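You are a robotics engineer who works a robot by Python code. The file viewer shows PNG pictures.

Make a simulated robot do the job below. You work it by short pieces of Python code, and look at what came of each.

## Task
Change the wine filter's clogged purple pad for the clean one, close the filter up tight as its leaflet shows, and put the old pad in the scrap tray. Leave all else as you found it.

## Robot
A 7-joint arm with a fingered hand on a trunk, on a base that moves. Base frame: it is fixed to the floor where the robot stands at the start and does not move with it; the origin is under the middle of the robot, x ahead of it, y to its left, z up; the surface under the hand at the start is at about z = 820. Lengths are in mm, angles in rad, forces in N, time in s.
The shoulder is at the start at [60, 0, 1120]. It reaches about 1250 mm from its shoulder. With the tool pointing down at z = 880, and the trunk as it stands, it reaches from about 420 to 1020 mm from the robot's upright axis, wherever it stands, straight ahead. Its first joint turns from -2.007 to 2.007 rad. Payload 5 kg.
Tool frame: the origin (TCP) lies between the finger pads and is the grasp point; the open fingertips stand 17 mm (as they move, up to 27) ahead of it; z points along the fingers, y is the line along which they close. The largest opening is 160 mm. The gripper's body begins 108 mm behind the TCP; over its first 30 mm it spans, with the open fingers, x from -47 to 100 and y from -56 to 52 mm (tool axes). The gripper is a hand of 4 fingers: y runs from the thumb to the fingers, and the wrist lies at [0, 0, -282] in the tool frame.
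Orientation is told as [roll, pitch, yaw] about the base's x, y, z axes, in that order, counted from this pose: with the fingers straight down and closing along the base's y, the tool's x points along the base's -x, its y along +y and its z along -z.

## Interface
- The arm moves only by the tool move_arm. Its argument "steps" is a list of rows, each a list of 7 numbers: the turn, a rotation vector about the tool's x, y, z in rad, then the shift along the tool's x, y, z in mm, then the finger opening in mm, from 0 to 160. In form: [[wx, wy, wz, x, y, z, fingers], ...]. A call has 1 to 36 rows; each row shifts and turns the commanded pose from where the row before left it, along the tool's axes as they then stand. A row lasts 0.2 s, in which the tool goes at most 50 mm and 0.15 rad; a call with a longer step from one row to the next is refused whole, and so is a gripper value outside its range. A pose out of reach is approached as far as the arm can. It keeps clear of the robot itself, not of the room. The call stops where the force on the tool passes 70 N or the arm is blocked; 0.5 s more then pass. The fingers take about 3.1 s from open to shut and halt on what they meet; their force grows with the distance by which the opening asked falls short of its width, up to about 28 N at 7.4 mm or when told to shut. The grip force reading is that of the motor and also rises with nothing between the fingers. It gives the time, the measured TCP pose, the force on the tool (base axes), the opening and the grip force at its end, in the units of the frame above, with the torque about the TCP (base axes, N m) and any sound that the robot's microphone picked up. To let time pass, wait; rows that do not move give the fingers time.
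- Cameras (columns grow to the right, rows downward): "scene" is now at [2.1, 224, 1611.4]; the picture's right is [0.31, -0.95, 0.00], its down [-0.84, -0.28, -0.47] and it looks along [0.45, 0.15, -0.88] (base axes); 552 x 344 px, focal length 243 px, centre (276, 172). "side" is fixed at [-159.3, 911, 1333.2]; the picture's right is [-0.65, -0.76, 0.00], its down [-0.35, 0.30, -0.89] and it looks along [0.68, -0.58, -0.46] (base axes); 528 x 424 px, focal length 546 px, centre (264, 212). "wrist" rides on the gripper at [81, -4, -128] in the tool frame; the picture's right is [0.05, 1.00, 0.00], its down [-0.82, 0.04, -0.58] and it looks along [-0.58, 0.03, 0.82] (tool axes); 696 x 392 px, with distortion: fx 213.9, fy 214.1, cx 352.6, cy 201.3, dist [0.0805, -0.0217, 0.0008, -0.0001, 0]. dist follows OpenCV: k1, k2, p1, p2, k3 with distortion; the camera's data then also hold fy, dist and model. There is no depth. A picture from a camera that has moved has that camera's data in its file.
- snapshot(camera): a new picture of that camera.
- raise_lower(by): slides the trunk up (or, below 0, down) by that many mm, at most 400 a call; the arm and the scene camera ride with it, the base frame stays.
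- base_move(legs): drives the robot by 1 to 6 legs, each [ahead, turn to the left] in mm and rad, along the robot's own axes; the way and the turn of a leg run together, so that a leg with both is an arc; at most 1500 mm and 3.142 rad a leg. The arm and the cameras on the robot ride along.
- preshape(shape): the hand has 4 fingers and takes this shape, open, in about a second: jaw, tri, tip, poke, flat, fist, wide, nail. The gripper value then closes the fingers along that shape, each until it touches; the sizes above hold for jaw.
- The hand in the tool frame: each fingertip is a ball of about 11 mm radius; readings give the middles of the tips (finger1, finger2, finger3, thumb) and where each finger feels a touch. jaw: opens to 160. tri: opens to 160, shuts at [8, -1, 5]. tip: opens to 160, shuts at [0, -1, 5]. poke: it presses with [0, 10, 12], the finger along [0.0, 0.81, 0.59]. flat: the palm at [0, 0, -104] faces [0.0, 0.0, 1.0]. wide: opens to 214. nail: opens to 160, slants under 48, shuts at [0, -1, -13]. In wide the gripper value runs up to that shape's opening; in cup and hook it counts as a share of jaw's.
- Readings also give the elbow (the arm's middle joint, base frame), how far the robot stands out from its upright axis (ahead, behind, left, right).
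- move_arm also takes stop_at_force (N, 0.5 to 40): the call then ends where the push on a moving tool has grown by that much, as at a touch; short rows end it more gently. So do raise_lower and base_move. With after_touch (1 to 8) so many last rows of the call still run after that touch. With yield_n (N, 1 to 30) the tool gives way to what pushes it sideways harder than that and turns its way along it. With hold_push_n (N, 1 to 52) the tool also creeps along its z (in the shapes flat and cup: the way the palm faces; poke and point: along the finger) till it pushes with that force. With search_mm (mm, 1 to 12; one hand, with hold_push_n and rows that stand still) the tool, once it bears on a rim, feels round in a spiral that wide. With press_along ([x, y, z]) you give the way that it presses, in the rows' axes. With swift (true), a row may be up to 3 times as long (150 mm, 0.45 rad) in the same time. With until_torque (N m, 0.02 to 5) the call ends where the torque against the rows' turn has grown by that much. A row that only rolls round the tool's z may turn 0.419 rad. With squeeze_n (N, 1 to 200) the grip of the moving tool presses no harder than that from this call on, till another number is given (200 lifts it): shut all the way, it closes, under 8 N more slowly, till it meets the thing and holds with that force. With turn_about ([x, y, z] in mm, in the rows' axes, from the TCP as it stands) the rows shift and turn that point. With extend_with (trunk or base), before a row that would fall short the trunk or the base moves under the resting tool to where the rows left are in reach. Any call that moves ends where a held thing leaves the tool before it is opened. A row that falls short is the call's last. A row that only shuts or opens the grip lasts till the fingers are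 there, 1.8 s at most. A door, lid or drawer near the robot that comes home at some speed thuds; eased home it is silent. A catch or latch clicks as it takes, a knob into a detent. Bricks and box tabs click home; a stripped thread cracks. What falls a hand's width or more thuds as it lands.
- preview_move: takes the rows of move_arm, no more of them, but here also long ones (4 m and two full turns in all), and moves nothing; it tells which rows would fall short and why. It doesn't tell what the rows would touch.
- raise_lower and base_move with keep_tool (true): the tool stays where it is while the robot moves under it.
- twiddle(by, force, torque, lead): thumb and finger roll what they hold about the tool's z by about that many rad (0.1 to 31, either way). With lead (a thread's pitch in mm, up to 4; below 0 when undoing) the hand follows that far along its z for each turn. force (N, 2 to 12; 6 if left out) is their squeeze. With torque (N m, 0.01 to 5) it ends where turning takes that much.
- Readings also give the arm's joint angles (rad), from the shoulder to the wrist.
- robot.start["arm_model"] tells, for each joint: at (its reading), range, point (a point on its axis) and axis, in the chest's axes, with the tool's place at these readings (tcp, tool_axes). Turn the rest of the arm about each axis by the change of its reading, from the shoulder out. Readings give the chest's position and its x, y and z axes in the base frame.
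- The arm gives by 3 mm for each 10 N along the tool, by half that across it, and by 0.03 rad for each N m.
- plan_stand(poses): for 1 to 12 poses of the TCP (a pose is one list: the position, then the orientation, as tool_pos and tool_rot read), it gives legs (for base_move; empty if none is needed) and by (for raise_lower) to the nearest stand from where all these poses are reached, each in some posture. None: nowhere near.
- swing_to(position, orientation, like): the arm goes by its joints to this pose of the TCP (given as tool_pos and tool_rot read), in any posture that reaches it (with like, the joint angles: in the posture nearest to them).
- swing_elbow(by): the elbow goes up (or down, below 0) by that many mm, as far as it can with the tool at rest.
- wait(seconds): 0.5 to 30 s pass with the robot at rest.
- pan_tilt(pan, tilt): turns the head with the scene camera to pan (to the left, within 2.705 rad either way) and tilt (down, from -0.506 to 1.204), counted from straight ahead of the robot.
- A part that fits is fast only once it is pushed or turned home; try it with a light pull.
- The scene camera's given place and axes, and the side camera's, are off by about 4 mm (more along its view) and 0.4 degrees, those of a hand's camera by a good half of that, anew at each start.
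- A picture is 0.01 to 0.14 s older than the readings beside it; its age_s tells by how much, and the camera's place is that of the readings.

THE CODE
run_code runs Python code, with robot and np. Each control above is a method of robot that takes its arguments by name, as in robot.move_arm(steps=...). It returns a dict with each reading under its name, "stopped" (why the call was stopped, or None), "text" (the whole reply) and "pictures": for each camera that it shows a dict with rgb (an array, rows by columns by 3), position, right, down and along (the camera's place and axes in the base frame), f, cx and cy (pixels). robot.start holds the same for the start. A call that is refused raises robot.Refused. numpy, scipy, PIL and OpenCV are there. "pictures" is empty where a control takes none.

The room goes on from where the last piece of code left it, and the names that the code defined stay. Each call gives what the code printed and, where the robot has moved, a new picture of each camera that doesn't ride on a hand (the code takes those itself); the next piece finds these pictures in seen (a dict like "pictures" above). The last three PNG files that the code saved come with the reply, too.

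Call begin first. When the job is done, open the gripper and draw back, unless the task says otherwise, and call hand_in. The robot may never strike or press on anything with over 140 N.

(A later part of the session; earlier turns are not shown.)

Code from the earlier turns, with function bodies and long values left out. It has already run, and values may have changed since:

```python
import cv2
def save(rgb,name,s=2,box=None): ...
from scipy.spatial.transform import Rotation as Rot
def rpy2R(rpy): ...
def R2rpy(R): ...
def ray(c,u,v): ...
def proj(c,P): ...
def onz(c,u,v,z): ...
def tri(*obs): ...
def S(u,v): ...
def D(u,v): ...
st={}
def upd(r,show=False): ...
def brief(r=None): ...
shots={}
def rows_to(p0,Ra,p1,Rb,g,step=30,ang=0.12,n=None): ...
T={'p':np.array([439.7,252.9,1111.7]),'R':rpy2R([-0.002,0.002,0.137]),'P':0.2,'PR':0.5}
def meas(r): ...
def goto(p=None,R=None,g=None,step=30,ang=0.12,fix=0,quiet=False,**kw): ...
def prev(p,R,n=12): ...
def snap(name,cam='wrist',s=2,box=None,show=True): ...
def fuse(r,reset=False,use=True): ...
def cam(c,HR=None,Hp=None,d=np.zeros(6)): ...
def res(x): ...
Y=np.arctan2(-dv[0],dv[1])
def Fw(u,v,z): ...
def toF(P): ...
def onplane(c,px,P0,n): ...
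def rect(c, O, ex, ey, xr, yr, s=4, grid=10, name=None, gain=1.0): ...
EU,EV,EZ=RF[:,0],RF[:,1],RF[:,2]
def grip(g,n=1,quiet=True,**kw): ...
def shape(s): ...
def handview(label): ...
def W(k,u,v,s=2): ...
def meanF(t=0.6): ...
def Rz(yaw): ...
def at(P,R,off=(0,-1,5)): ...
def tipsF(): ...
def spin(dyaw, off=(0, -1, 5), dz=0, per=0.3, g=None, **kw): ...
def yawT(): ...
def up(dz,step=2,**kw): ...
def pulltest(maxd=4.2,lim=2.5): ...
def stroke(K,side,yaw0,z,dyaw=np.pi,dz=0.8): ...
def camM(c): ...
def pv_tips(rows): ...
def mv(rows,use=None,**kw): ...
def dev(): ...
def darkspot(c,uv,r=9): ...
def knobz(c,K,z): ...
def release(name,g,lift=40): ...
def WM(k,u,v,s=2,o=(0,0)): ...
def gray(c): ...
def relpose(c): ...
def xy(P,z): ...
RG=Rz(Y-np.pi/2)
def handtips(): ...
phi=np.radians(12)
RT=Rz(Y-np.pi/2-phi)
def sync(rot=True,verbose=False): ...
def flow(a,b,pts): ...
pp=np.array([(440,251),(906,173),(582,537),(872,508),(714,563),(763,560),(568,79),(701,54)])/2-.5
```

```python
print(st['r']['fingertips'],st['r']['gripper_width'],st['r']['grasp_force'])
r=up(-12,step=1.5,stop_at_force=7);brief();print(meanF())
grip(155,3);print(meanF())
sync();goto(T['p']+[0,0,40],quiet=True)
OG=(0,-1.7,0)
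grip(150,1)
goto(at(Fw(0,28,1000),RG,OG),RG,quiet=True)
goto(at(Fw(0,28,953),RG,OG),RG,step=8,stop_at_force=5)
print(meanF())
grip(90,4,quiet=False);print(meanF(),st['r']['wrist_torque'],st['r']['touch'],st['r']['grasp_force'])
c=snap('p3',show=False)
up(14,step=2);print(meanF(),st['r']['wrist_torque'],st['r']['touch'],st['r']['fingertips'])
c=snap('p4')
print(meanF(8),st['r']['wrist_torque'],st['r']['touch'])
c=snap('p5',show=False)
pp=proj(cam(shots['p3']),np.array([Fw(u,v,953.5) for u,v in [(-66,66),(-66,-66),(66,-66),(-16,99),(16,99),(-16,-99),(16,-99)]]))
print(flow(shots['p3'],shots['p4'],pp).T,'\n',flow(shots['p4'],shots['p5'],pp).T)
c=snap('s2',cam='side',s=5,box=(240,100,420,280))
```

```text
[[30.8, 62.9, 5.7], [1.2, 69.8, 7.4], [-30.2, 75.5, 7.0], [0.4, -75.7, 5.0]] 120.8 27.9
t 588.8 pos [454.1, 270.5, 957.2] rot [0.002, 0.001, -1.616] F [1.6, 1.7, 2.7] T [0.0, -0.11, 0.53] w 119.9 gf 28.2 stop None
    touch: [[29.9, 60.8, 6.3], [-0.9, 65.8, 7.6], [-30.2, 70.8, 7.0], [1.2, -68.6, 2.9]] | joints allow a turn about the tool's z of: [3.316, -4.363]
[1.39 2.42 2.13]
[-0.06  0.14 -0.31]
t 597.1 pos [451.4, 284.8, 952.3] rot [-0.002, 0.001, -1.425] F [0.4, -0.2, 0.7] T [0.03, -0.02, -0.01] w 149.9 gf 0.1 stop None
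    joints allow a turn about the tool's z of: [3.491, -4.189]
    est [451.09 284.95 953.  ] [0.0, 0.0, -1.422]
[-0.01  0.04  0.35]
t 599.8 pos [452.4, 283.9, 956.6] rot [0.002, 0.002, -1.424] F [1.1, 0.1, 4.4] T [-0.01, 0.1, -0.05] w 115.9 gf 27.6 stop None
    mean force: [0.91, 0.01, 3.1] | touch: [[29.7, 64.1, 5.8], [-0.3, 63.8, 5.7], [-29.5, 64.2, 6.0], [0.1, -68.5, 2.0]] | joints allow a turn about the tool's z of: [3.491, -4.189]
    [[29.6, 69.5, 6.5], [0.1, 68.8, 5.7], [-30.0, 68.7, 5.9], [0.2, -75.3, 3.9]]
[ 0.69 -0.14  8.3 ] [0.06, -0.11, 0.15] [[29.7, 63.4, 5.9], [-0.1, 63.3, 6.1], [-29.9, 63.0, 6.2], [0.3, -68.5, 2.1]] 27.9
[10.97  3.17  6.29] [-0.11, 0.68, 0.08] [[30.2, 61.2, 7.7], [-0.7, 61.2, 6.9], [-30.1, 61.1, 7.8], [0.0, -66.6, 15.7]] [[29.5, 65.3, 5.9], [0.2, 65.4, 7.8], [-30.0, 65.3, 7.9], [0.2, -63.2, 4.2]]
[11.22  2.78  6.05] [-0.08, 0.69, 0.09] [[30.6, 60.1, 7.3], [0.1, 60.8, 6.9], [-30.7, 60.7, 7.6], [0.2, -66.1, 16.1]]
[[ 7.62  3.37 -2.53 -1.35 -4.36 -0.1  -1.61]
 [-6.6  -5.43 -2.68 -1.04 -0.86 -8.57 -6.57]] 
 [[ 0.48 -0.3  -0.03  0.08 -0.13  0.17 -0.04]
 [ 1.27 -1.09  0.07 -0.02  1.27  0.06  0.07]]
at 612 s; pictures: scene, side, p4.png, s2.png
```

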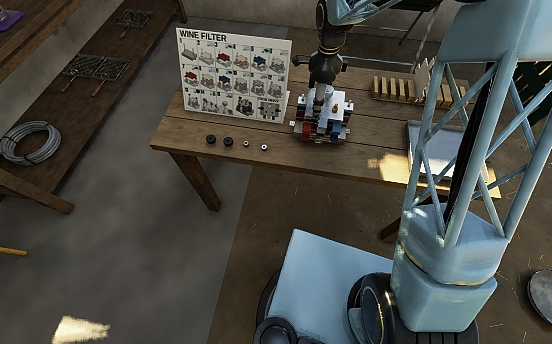

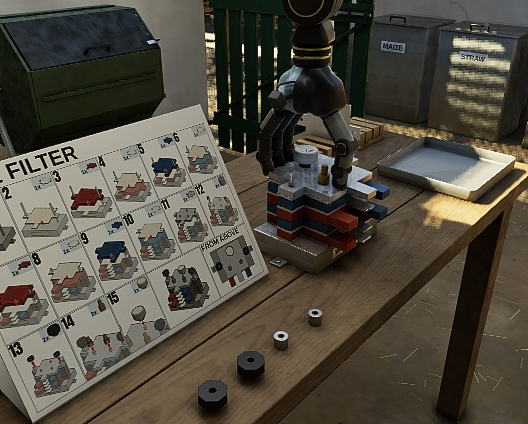

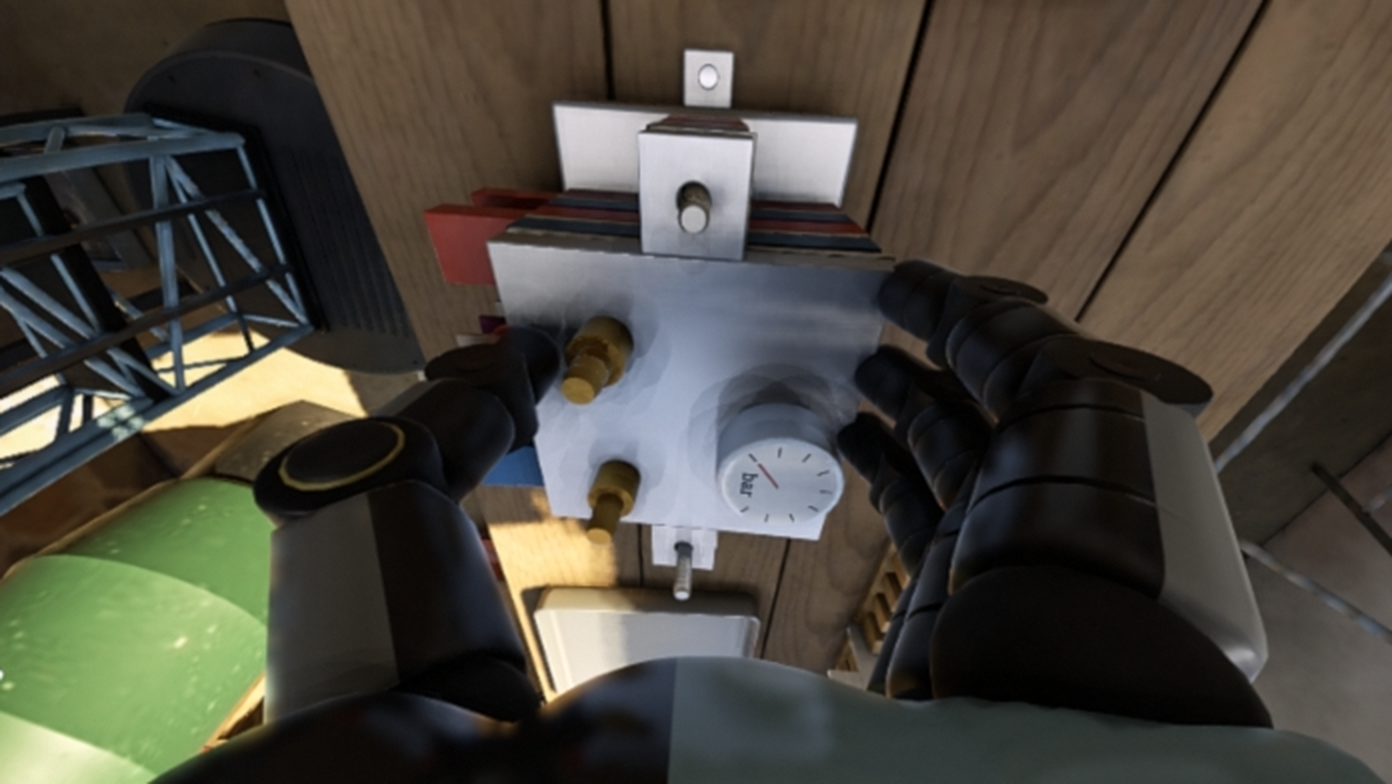

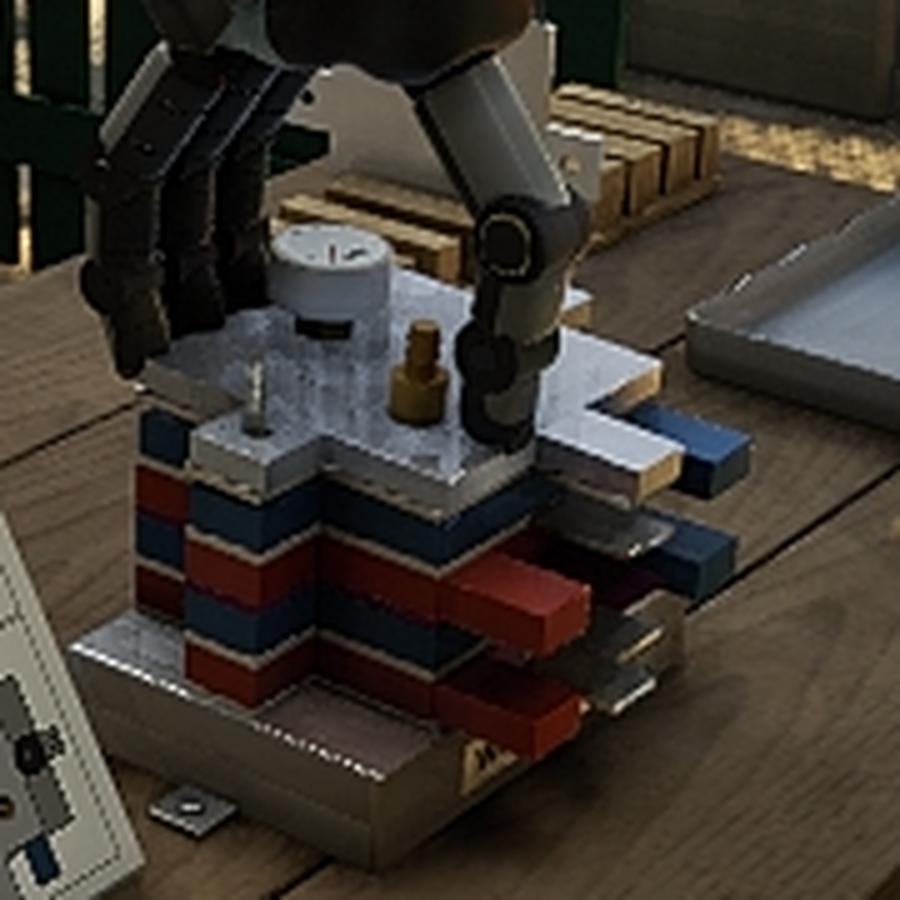

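```python
def turn_at(rv,pt,n=6,**kw):
    rv=np.array(rv,float)/n;o=np.array(pt,float)
    sh=o-Rot.from_rotvec(rv).as_matrix()@o
    return mv([[*map(float,rv),*map(float,sh),st['gc']]]*n,**kw)
turn_at([0.05,0,0],[0,-66,12]);print(meanF(),st['r']['touch'])
for g in (112,120,128,140,152):
    grip(g,1);print(g,st['r']['contact_force'],st['r']['grasp_force'],st['r']['fingertips'],st['r'].get('sound'))
sync();goto(T['p']+[0,0,50],RG,quiet=True)
c=snap('p6')
c=snap('s2',cam='side',s=5,box=(240,100,420,280))
```

```text
[10.13  1.93  6.39] [[29.7, 60.8, 6.5], [0.6, 60.3, 7.4], [-30.1, 59.8, 7.9], [-0.3, -67.9, 16.8]]
112 [0.0, -0.8, 0.2] 7.2 [[30.1, 67.1, 6.0], [-0.3, 67.6, 5.9], [-29.7, 67.9, 7.9], [-0.5, -71.5, 4.0]] None
120 [-0.1, 0.1, 0.6] 0.0 [[29.4, 69.9, 6.5], [-0.2, 70.0, 6.2], [-30.1, 69.7, 7.9], [0.0, -74.3, 4.4]] None
128 [-0.9, -1.5, 0.0] 0.1 [[29.9, 74.0, 6.4], [0.0, 74.2, 7.3], [-29.7, 74.0, 6.5], [0.0, -77.3, 4.3]] None
140 [0.5, 0.2, -0.5] 0.1 [[30.0, 81.2, 6.2], [-0.2, 80.0, 6.7], [-29.9, 80.1, 7.0], [0.6, -83.1, 4.8]] None
152 [0.1, 0.7, 0.6] 0.1 [[30.1, 86.9, 6.8], [-0.2, 86.4, 5.9], [-30.0, 87.5, 6.0], [-0.3, -89.2, 4.5]] None
at 621 s; pictures: scene, side, p6.png, s2.png
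```

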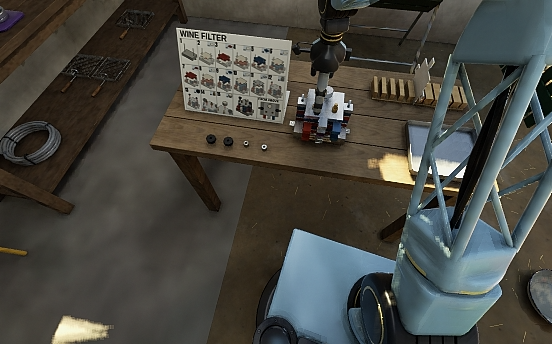

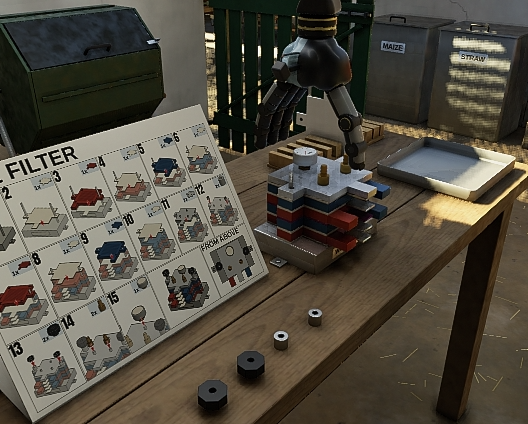

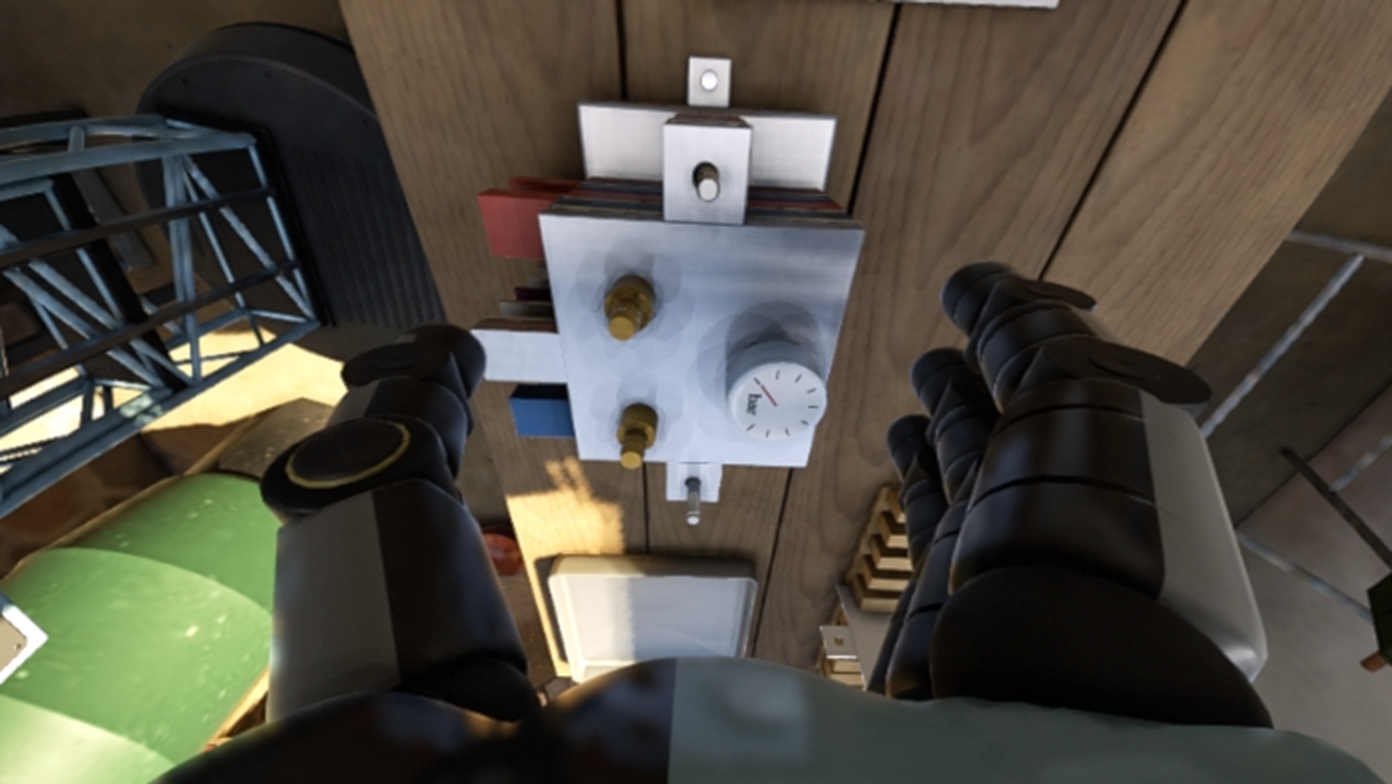

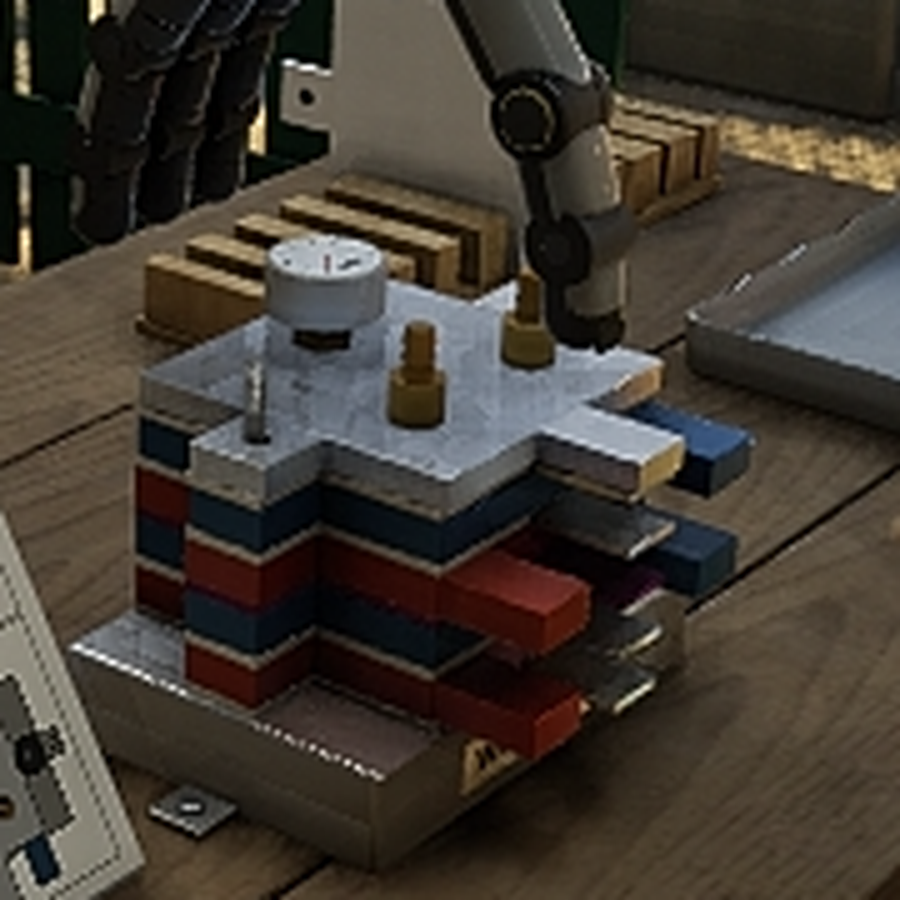

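```python
def status(tag=''):
    F=meanF();r=st['r'];print(tag,'F',F,'T',r['wrist_torque'],'w',r['gripper_width'],'gf',r['grasp_force'],'z',r['tool_pos'][2],'\n   tips',r['fingertips'],'\n   touch',r.get('touch'));return F
grip(150,1)
goto(at(Fw(0,28,955.5),RG,OG),RG,step=8,stop_at_force=5,quiet=True)
status('open')
grip(128,2);status('128')
grip(123,2);status('123')
c=snap('p3',show=False)
```

```text
open F [ 0.08  0.14 -0.12] T [0.01, 0.0, 0.01] w 150.4 gf 0.0 z 954.9 
   tips [[29.7, 85.8, 5.4], [0.2, 86.6, 6.7], [-29.8, 86.0, 6.8], [0.0, -87.2, 4.6]] 
   touch None
128 F [0.57 0.58 1.32] T [0.0, -0.01, -0.04] w 122.7 gf 0.8 z 955.5 
   tips [[29.9, 71.2, 5.8], [0.1, 72.0, 6.6], [-30.5, 71.4, 7.6], [0.1, -74.7, 4.6]] 
   touch [[30.2, 64.5, 5.6], [0.1, 65.5, 6.8], [-30.0, 65.0, 6.6], [0.0, -66.6, 1.2]]
123 F [ 0.27  0.13 -0.73] T [-0.02, -0.01, 0.04] w 123.6 gf 0.0 z 953.6 
   tips [[30.2, 72.6, 5.8], [0.1, 72.0, 6.6], [-30.5, 71.4, 7.6], [0.1, -74.7, 4.6]] 
   touch [[30.4, 64.4, 5.7], [-0.1, 64.6, 6.4], [-29.5, 64.8, 6.8], [0.1, -67.0, 1.8]]
at 629 s; pictures: scene, side
```

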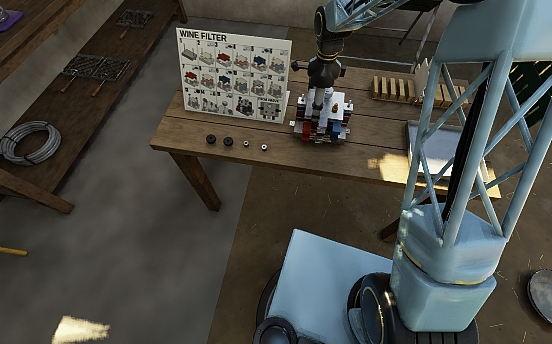

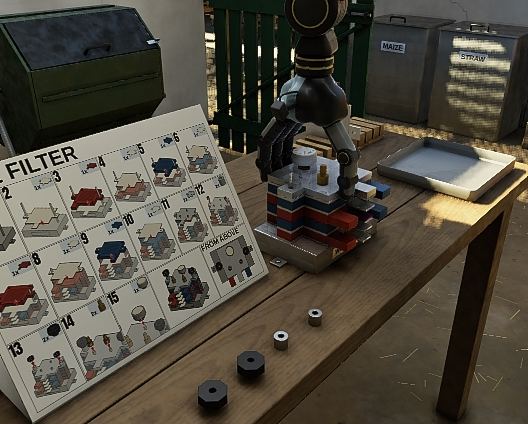

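```python
pp=proj(cam(shots['p3']),np.array([Fw(u,v,953.5) for u,v in [(-66,66),(-66,-66),(16,-99),(-16,99),(16,99),(-16,-99)]]))
grip(118,2);status('118')
c=snap('p3',show=False)
for i in range(4):
    up(4,step=2);status('up');c=snap('p4',show=False);print(flow(shots['p3'],shots['p4'],pp).T)
c=snap('p4')
c=snap('s2',cam='side',s=5,box=(240,100,420,280))
```

```text
118 F [0.56 0.16 3.74] T [0.01, -0.03, 0.03] w 120.2 gf 8.6 z 955.5 
   tips [[30.1, 71.2, 6.7], [0.0, 70.9, 6.2], [-30.8, 70.4, 6.0], [0.3, -74.9, 4.5]] 
   touch [[30.8, 64.9, 6.3], [-0.8, 65.8, 5.8], [-30.2, 65.0, 6.3], [-0.3, -66.9, 1.9]]
up F [-1.4   2.14 -5.97] T [0.02, -0.03, 0.03] w 119.9 gf 8.2 z 956.7 
   tips [[29.4, 69.7, 5.9], [-0.3, 69.8, 6.0], [-30.7, 71.1, 6.4], [0.3, -74.9, 4.5]] 
   touch [[30.0, 64.8, 6.0], [-0.3, 64.7, 6.5], [-29.3, 64.4, 6.1], [0.3, -66.6, 2.7]]
[[ 0.86  0.45 -0.2  -0.25 -0.54 -0.05]
 [-0.81 -0.57 -1.02 -0.3  -0.54 -1.01]]
up F [-0.32  2.72 -6.72] T [0.02, -0.04, -0.01] w 120.6 gf 7.9 z 960.2 
   tips [[30.3, 71.1, 5.8], [-1.2, 71.2, 5.9], [-30.1, 71.2, 7.2], [0.3, -74.9, 4.5]] 
   touch [[30.5, 65.5, 5.9], [0.0, 65.1, 6.0], [-29.7, 64.8, 6.5], [0.2, -66.6, 3.2]]
[[ 0.96  0.56 -0.2  -0.52 -2.12  0.15]
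 [-0.48 -2.95 -4.55 -1.03 -0.69 -4.35]]
up F [ 0.13  3.73 -7.43] T [0.09, -0.01, -0.03] w 120.9 gf 10.4 z 964.3 
   tips [[30.3, 71.1, 5.8], [-1.2, 71.2, 5.9], [-30.1, 71.2, 7.2], [0.3, -74.9, 4.5]] 
   touch [[29.9, 64.6, 5.4], [-0.5, 65.0, 6.2], [-29.5, 64.9, 6.7], [-0.2, -67.1, 3.1]]
[[ 0.99  2.28 -0.3  -0.28 -0.77  0.84]
 [-0.08 -3.51 -7.01 -0.32 -0.44 -6.8 ]]
up F [-1.43  2.65 -7.53] T [0.08, -0.04, 0.04] w 120.9 gf 11.3 z 967.8 
   tips [[30.3, 69.8, 6.8], [0.1, 69.9, 7.3], [-30.1, 71.2, 7.2], [0.3, -74.9, 4.5]] 
   touch [[30.5, 65.2, 6.4], [0.6, 65.5, 5.5], [-29.7, 64.8, 6.8], [-0.9, -67.5, 3.0]]
[[ -0.19   2.94  -0.62  -0.42  -1.94   0.81]
 [  0.61  -5.34 -10.83  -1.11  -0.44 -10.38]]
at 637 s; pictures: scene, side, p4.png, s2.png
```

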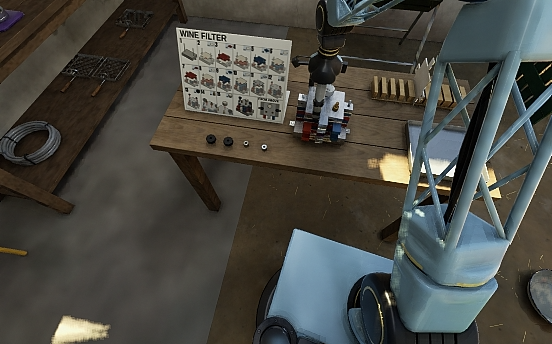

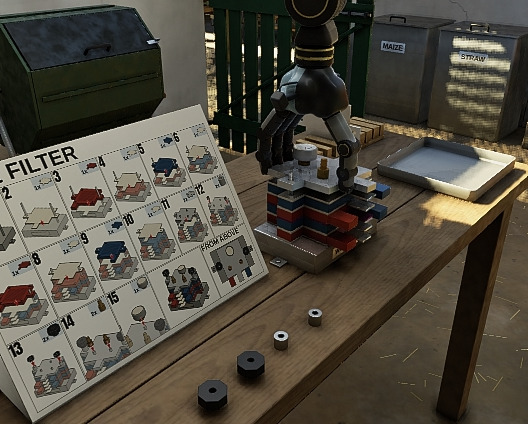

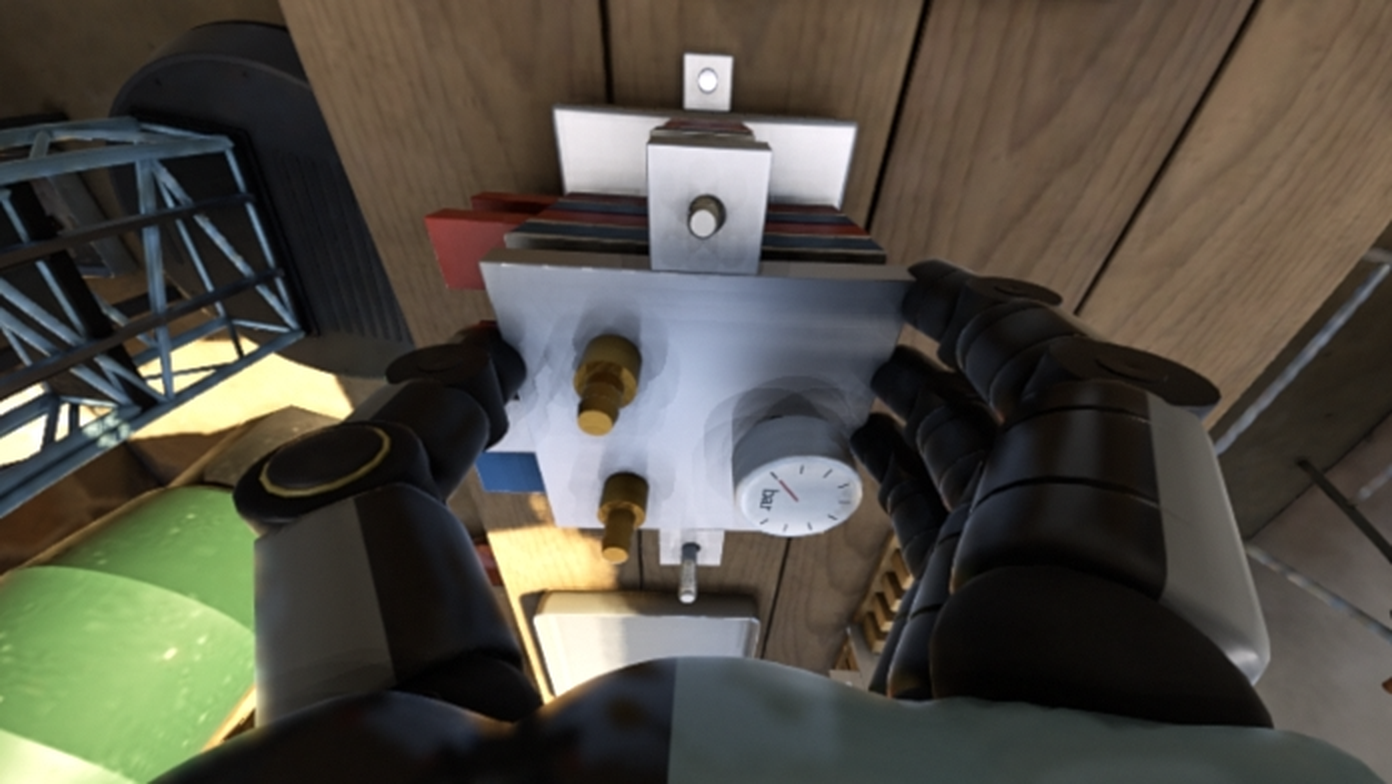

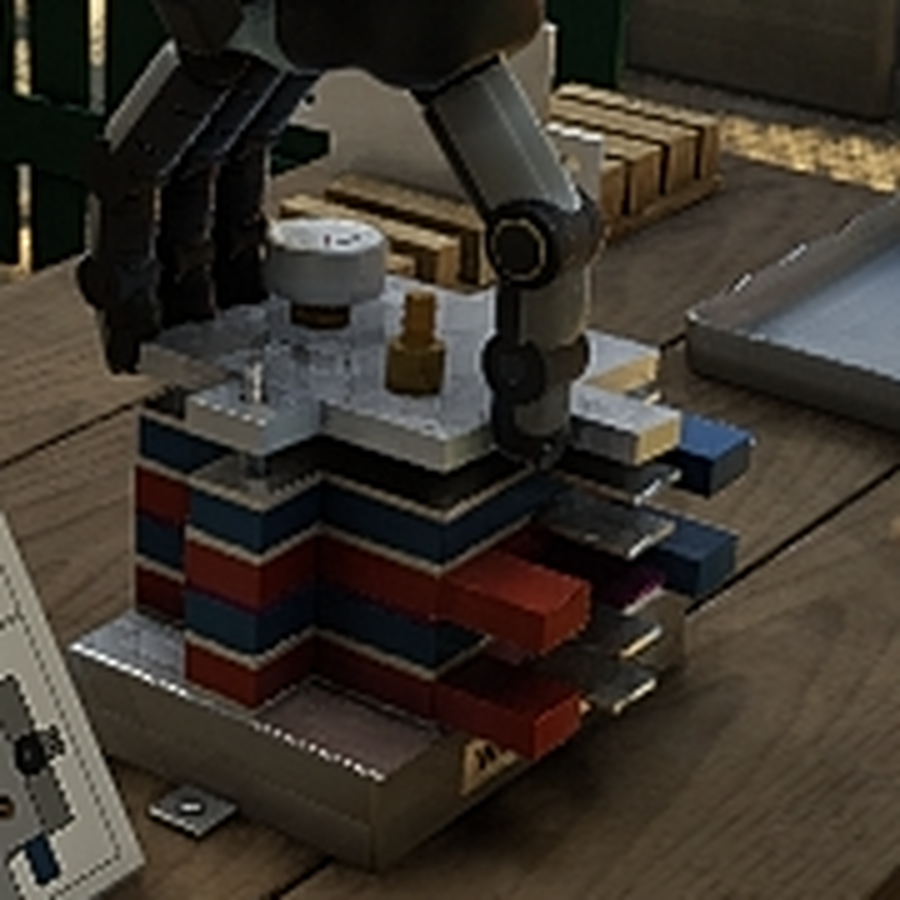

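```python
r=up(-14,step=1.5,stop_at_force=9);status('down')
grip(150,3)
sync();goto(T['p']+[0,0,50],RG,quiet=True)
shape('tri');grip(156,2)
phi=np.radians(9);RT=Rz(Y-np.pi/2+phi)
pT=np.array([-76+78*np.cos(phi),-27.5+78*np.sin(phi)]);print(pT)
goto(Fw(*pT,1000),RT,quiet=True)
goto(Fw(*pT,955.5),RT,step=8,stop_at_force=5,quiet=True)
status('open')
grip(118,3);status('118')
c=snap('p3')
```

```text
down F [-0.68 -0.07  2.93] T [-0.01, -0.01, -0.04] w 120.4 gf 10.4 z 958.3 
   tips [[30.8, 69.8, 6.0], [0.2, 68.8, 6.0], [-30.2, 70.2, 7.5], [0.1, -74.0, 4.1]] 
   touch [[29.4, 65.0, 5.7], [0.0, 65.2, 6.8], [-30.4, 64.9, 6.8], [0.5, -66.7, 3.5]]
[  1.04 -15.3 ]
open F [-0.2  -0.01 -0.01] T [0.0, -0.01, 0.0] w 156.0 gf 0.0 z 955.4 
   tips [[29.6, 88.1, 6.3], [-0.1, 88.5, 5.8], [-29.4, 123.6, -14.7], [1.3, -90.9, 3.9]] 
   touch None
118 F [ 3.99 -2.85  2.15] T [0.02, -0.15, -0.46] w 122.9 gf 13.0 z 955.5 
   tips [[29.6, 74.6, 5.8], [-0.7, 70.3, 5.6], [-29.4, 98.7, 3.6], [-0.7, -74.6, 3.6]] 
   touch [[30.7, 68.9, 6.8], [0.7, 65.2, 6.2], None, [-0.9, -68.7, 2.1]]
at 651 s; pictures: scene, side, p3.png
```

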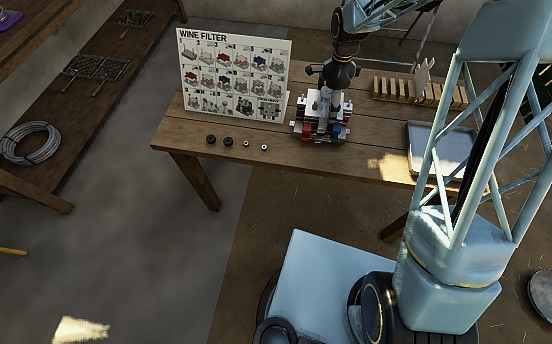

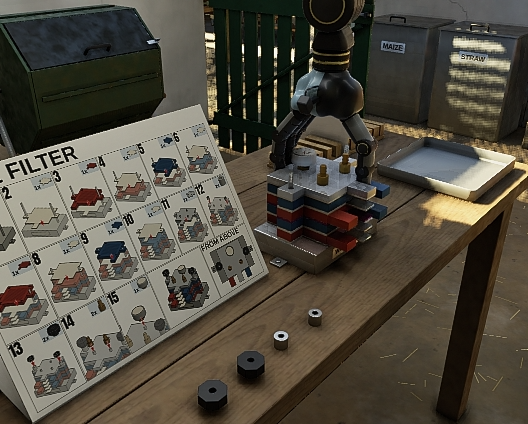

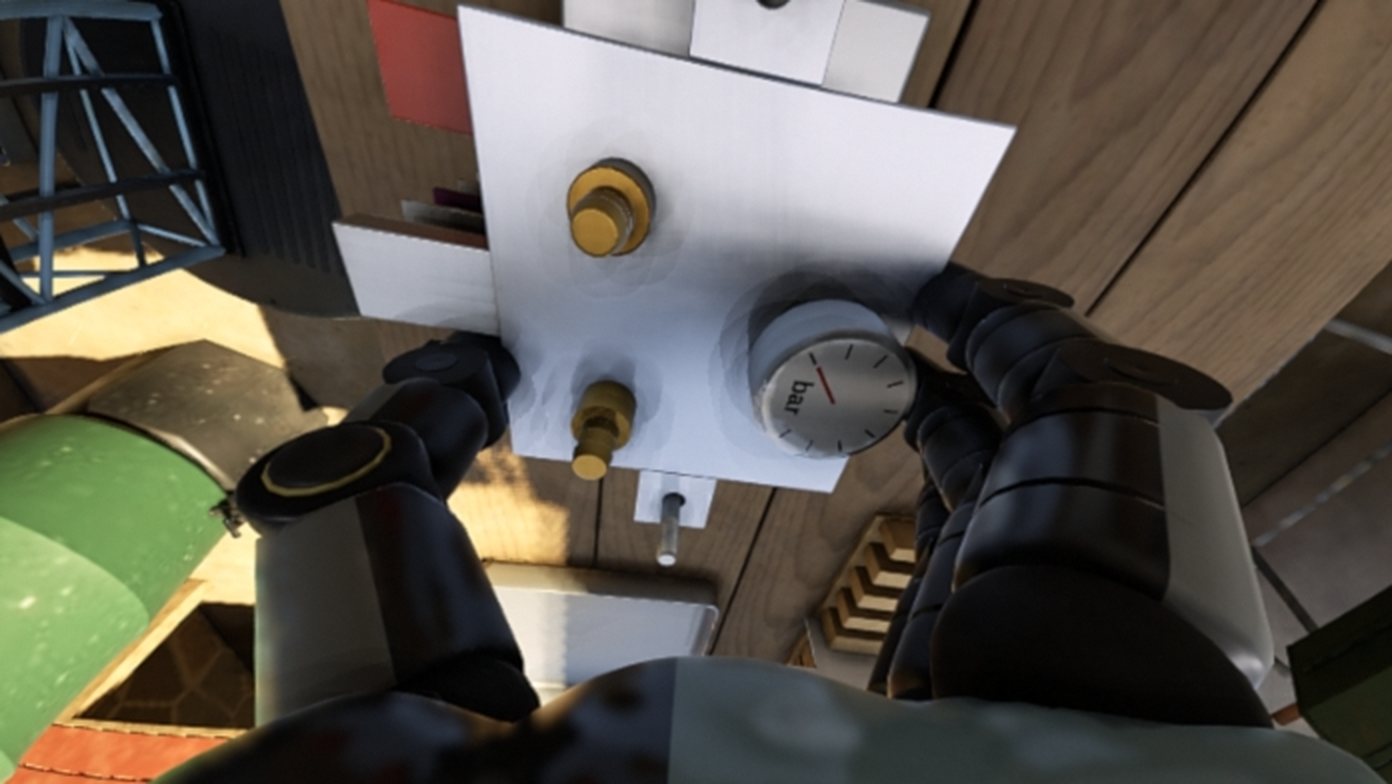

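```python
def meanT(n=3):
    Fs=[];Ts=[]
    for i in range(n):
        Fs.append(meanF(0.5));Ts.append(st['r']['wrist_torque'])
    return np.mean(Fs,0),np.mean(Ts,0)
def nudge(dp=(0,0,0),dr=(0,0,0),n=1,**kw):
    # base-frame shift and rotation about TCP
    R1=Rot.from_rotvec(dr).as_matrix()@T['R']
    return mv(rows_to(T['p'],T['R'],T['p']+np.array(dp,float),R1,st['gc'],n=n),**kw)
pp=proj(cam(shots['p3']),np.array([Fw(u,v,953.5) for u,v in [(66,66),(-66,-66),(66,-66),(-16,-99),(16,-99),(-106,14)]]))
def chk(tag):
    F,Tq=meanT(2);c=snap('p4',show=False);print(tag,F,Tq,st['r']['gripper_width'],st['r']['grasp_force'],st['r'].get('touch'));print(flow(shots['p3'],c,pp).T);return F,Tq
grip(114,2)
up(14,step=2);F,Tq=chk('up')
for i in range(4):
    nudge([0.15*F[0],0.15*F[1],0],[0,0,0.05*Tq[2]]);F,Tq=chk('yaw %.3f'%(yawT()-(Y-np.pi/2+phi)))
c=snap('p4')
c=snap('s2',cam='side',s=5,box=(240,100,420,280))
```

```text
up [  3.84   0.05 -10.09] [-0.29 -0.1  -0.88] 122.8 28.2 [[31.0, 68.5, 6.6], [0.8, 65.6, 6.0], None, [-1.3, -69.1, 1.8]]
[[-29.63  -0.7    0.88  -0.39   0.46   6.53]
 [ 48.62   0.89   1.54   2.68   2.68  -0.29]]
yaw -0.044 [ 0.2  -2.73 -7.2 ] [-0.16 -0.06 -0.03] 122.4 27.9 [[31.4, 68.4, 6.6], [0.3, 63.5, 6.7], None, [0.5, -68.5, 1.9]]
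[[-30.28  -0.32   0.66  -0.06   0.69   8.89]
 [ 48.3   -0.54   0.47   1.76   1.64   1.83]]
yaw -0.045 [-0.46 -1.52 -7.4 ] [-0.09 -0.08 -0.01] 122.4 28.0 [[30.9, 67.6, 5.6], [-0.5, 63.7, 6.0], None, [0.4, -68.7, 2.3]]
[[-30.53  -0.17   0.57   0.03   0.68   8.54]
 [ 48.79  -0.45   0.26   1.48   1.35   1.8 ]]
yaw -0.046 [ 0.    0.04 -7.73] [-0.14 -0.06  0.  ] 122.4 28.4 [[30.5, 67.6, 6.1], [-0.3, 63.8, 5.7], None, [-0.5, -68.8, 2.0]]
[[-6.14 -0.07  0.63  0.2   0.67  9.15]
 [-1.16 -0.42  0.17  1.57  1.36  1.95]]
yaw -0.046 [-0.04 -0.4  -7.41] [-0.12 -0.06  0.  ] 122.4 28.1 [[31.3, 68.3, 5.7], [-0.5, 64.3, 6.4], None, [0.1, -69.6, 1.6]]
[[-30.18  -0.2    0.69   0.15   0.69   9.16]
 [ 48.02  -0.54   0.25   1.62   1.45   1.88]]
at 660 s; pictures: scene, side, p4.png, s2.png
```

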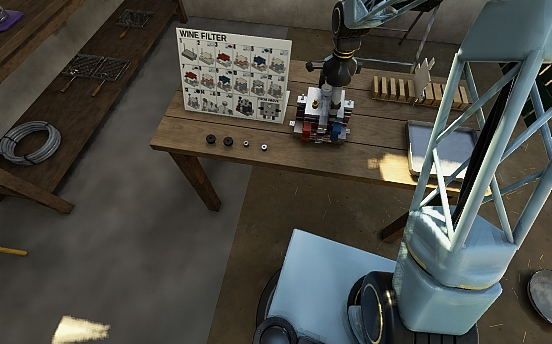

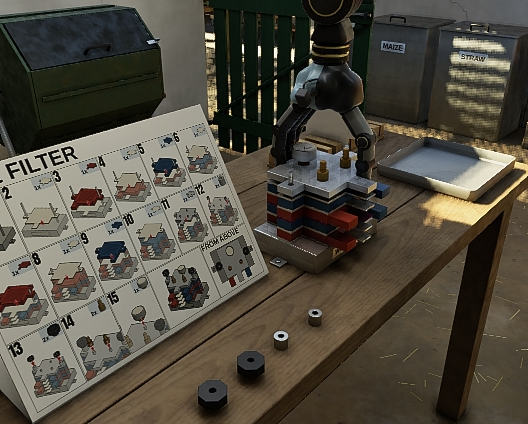

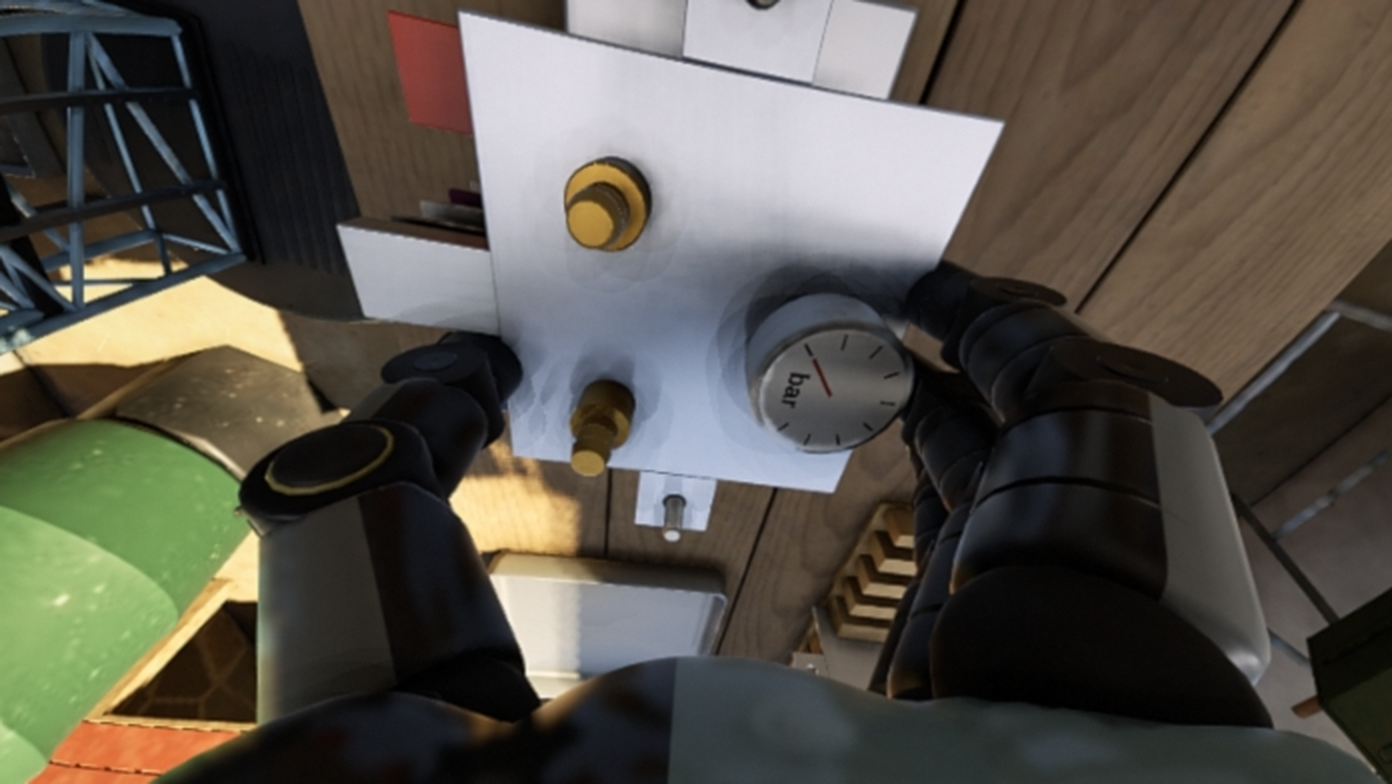

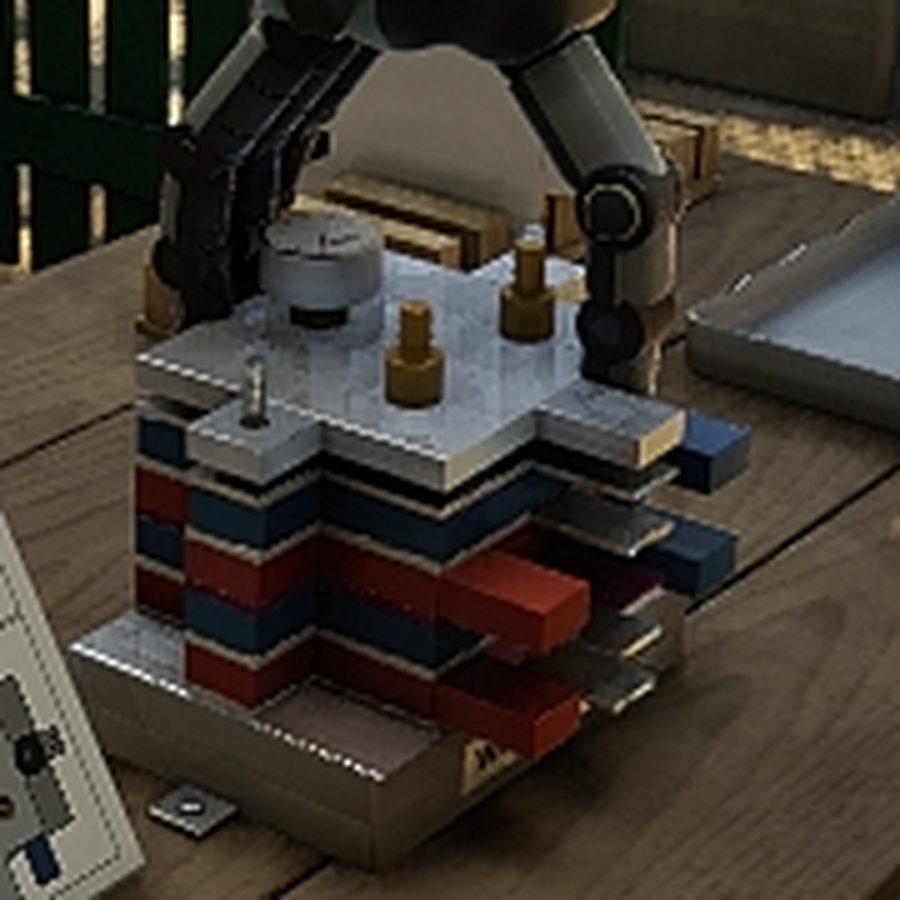

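```python
ref=snap('p4',show=False)
pp=np.array([(459,12),(1004,121),(834,492),(513,455),(635,523),(339,224),(598,220),(822,390)])/2-.5
meanF(15);c=snap('p5',show=False);print(flow(ref,c,pp).T,st['r']['touch'],st['r']['gripper_width'])
d=T['R'].T@np.array([0,0,5.])
mv([[0,0,0,*d,st['gc']],[0,0,0,*(-d),st['gc']]]*4)
status('shaken');c=snap('p5',show=False);print(flow(ref,c,pp).T)
save(c['rgb'],'a.png',4,(160,0,520,290))
```

```text
[[-0.56  1.53  0.12  0.24  0.38 -0.14 -2.21  0.45]
 [-0.33  0.02 -0.3   0.05 -0.59  0.34 -1.24  1.01]] [[30.6, 67.7, 6.4], [0.4, 64.1, 6.5], None, [0.0, -69.4, 1.8]] 121.8
shaken F [ 2.19  0.29 -7.14] T [-0.08, -0.1, -0.18] w 121.8 gf 27.9 z 965.7 
   tips [[29.5, 72.0, 5.6], [0.3, 68.8, 6.7], [-30.1, 95.3, 4.1], [0.3, -74.0, 3.4]] 
   touch [[30.9, 67.5, 6.1], [0.6, 63.6, 6.0], None, [-0.1, -67.8, 4.0]]
[[ 0.04  1.87  0.65  1.23  1.05  0.65 -2.96  1.02]
 [-0.   -0.43 -0.68  0.29 -0.79  0.59 -2.07  0.55]]
at 678 s; pictures: scene, side, a.png
```

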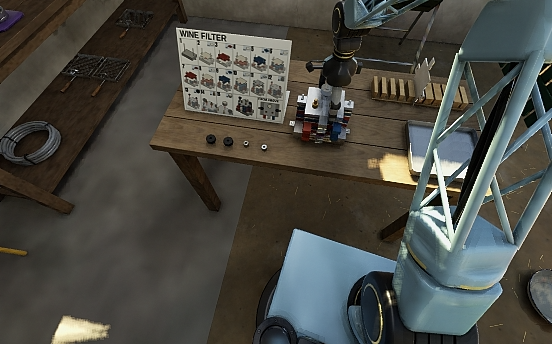

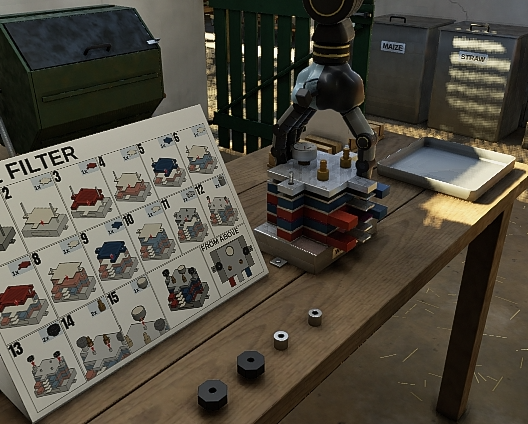

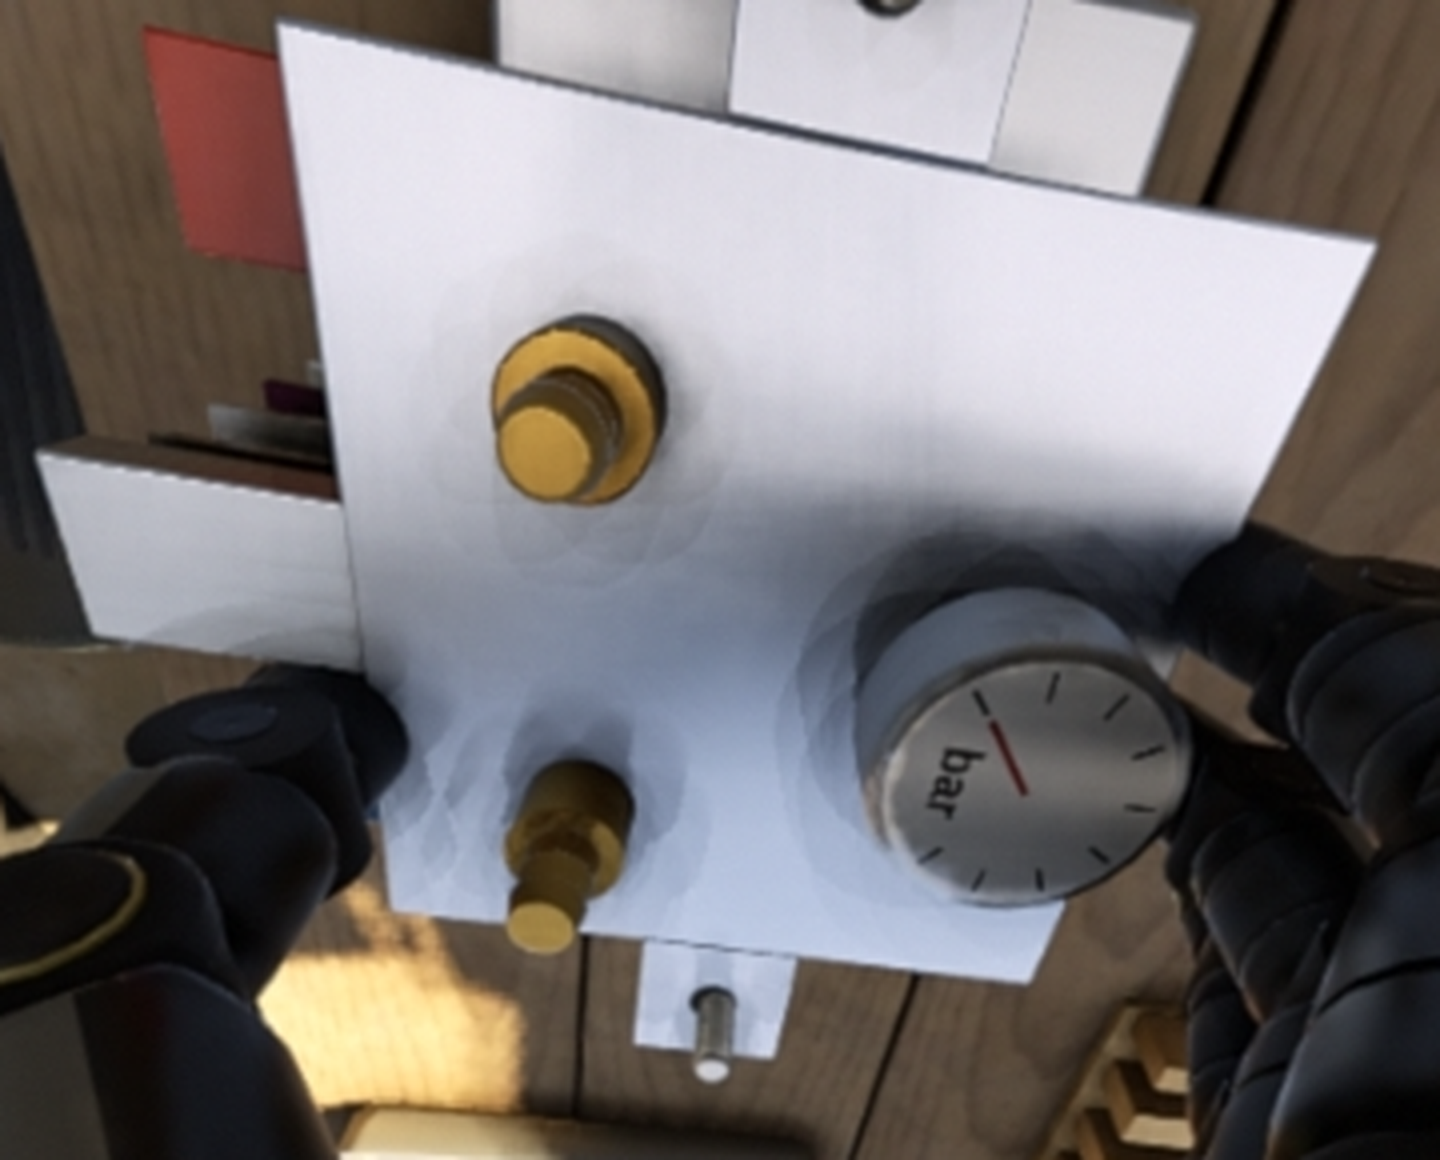

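```python
st['topgrip']=dict(p=T['p'].copy(),R=T['R'].copy());print(toF(T['p']),R2rpy(T['R']))
r=up(-14,step=1.5,stop_at_force=8);status('down')
grip(156,3)
sync();goto(T['p']+[0,0,50],quiet=True)
c=snap('p6')
for a,b in [((772,294),(684,195)),((758,382),(817,199)),((757,293),(684,215)),((746,381),(814,219)),((662,288),(681,326)),((662,378),(791,331))]:
    P,e=tri(W('r1',*a),W('r2',*b));print(toF(P),e)
a=rect(cam(shots['r2']),Fw(0,0,865),-EV,EU,(170,420),(160,340),s=4,grid=10,name='a.png')
```

```text
[  1.48 -15.99 969.5 ] [ 0.    0.   -1.31]
down F [ 2.37 -2.18 -0.77] T [0.0, -0.05, -0.11] w 120.5 gf 25.1 z 957.1 
   tips [[30.4, 72.1, 4.5], [0.3, 68.8, 6.7], [-30.1, 95.3, 4.1], [0.3, -74.0, 3.4]] 
   touch [[30.8, 67.0, 5.0], [-0.3, 65.0, 5.8], None, [-0.1, -68.5, 4.7]]
[ 198.44 -210.9   857.24] [1.13 1.13]
[ 299.1  -210.59  856.01] [0.61 0.61]
[ 198.76 -225.1   855.12] [0.9 0.9]
[ 299.75 -224.23  854.58] [0.12 0.12]
[ 198.15 -317.39  855.25] [0.4 0.4]
[ 298.05 -317.35  857.62] [0.86 0.86]
at 684 s; pictures: scene, side, p6.png, a.png
```

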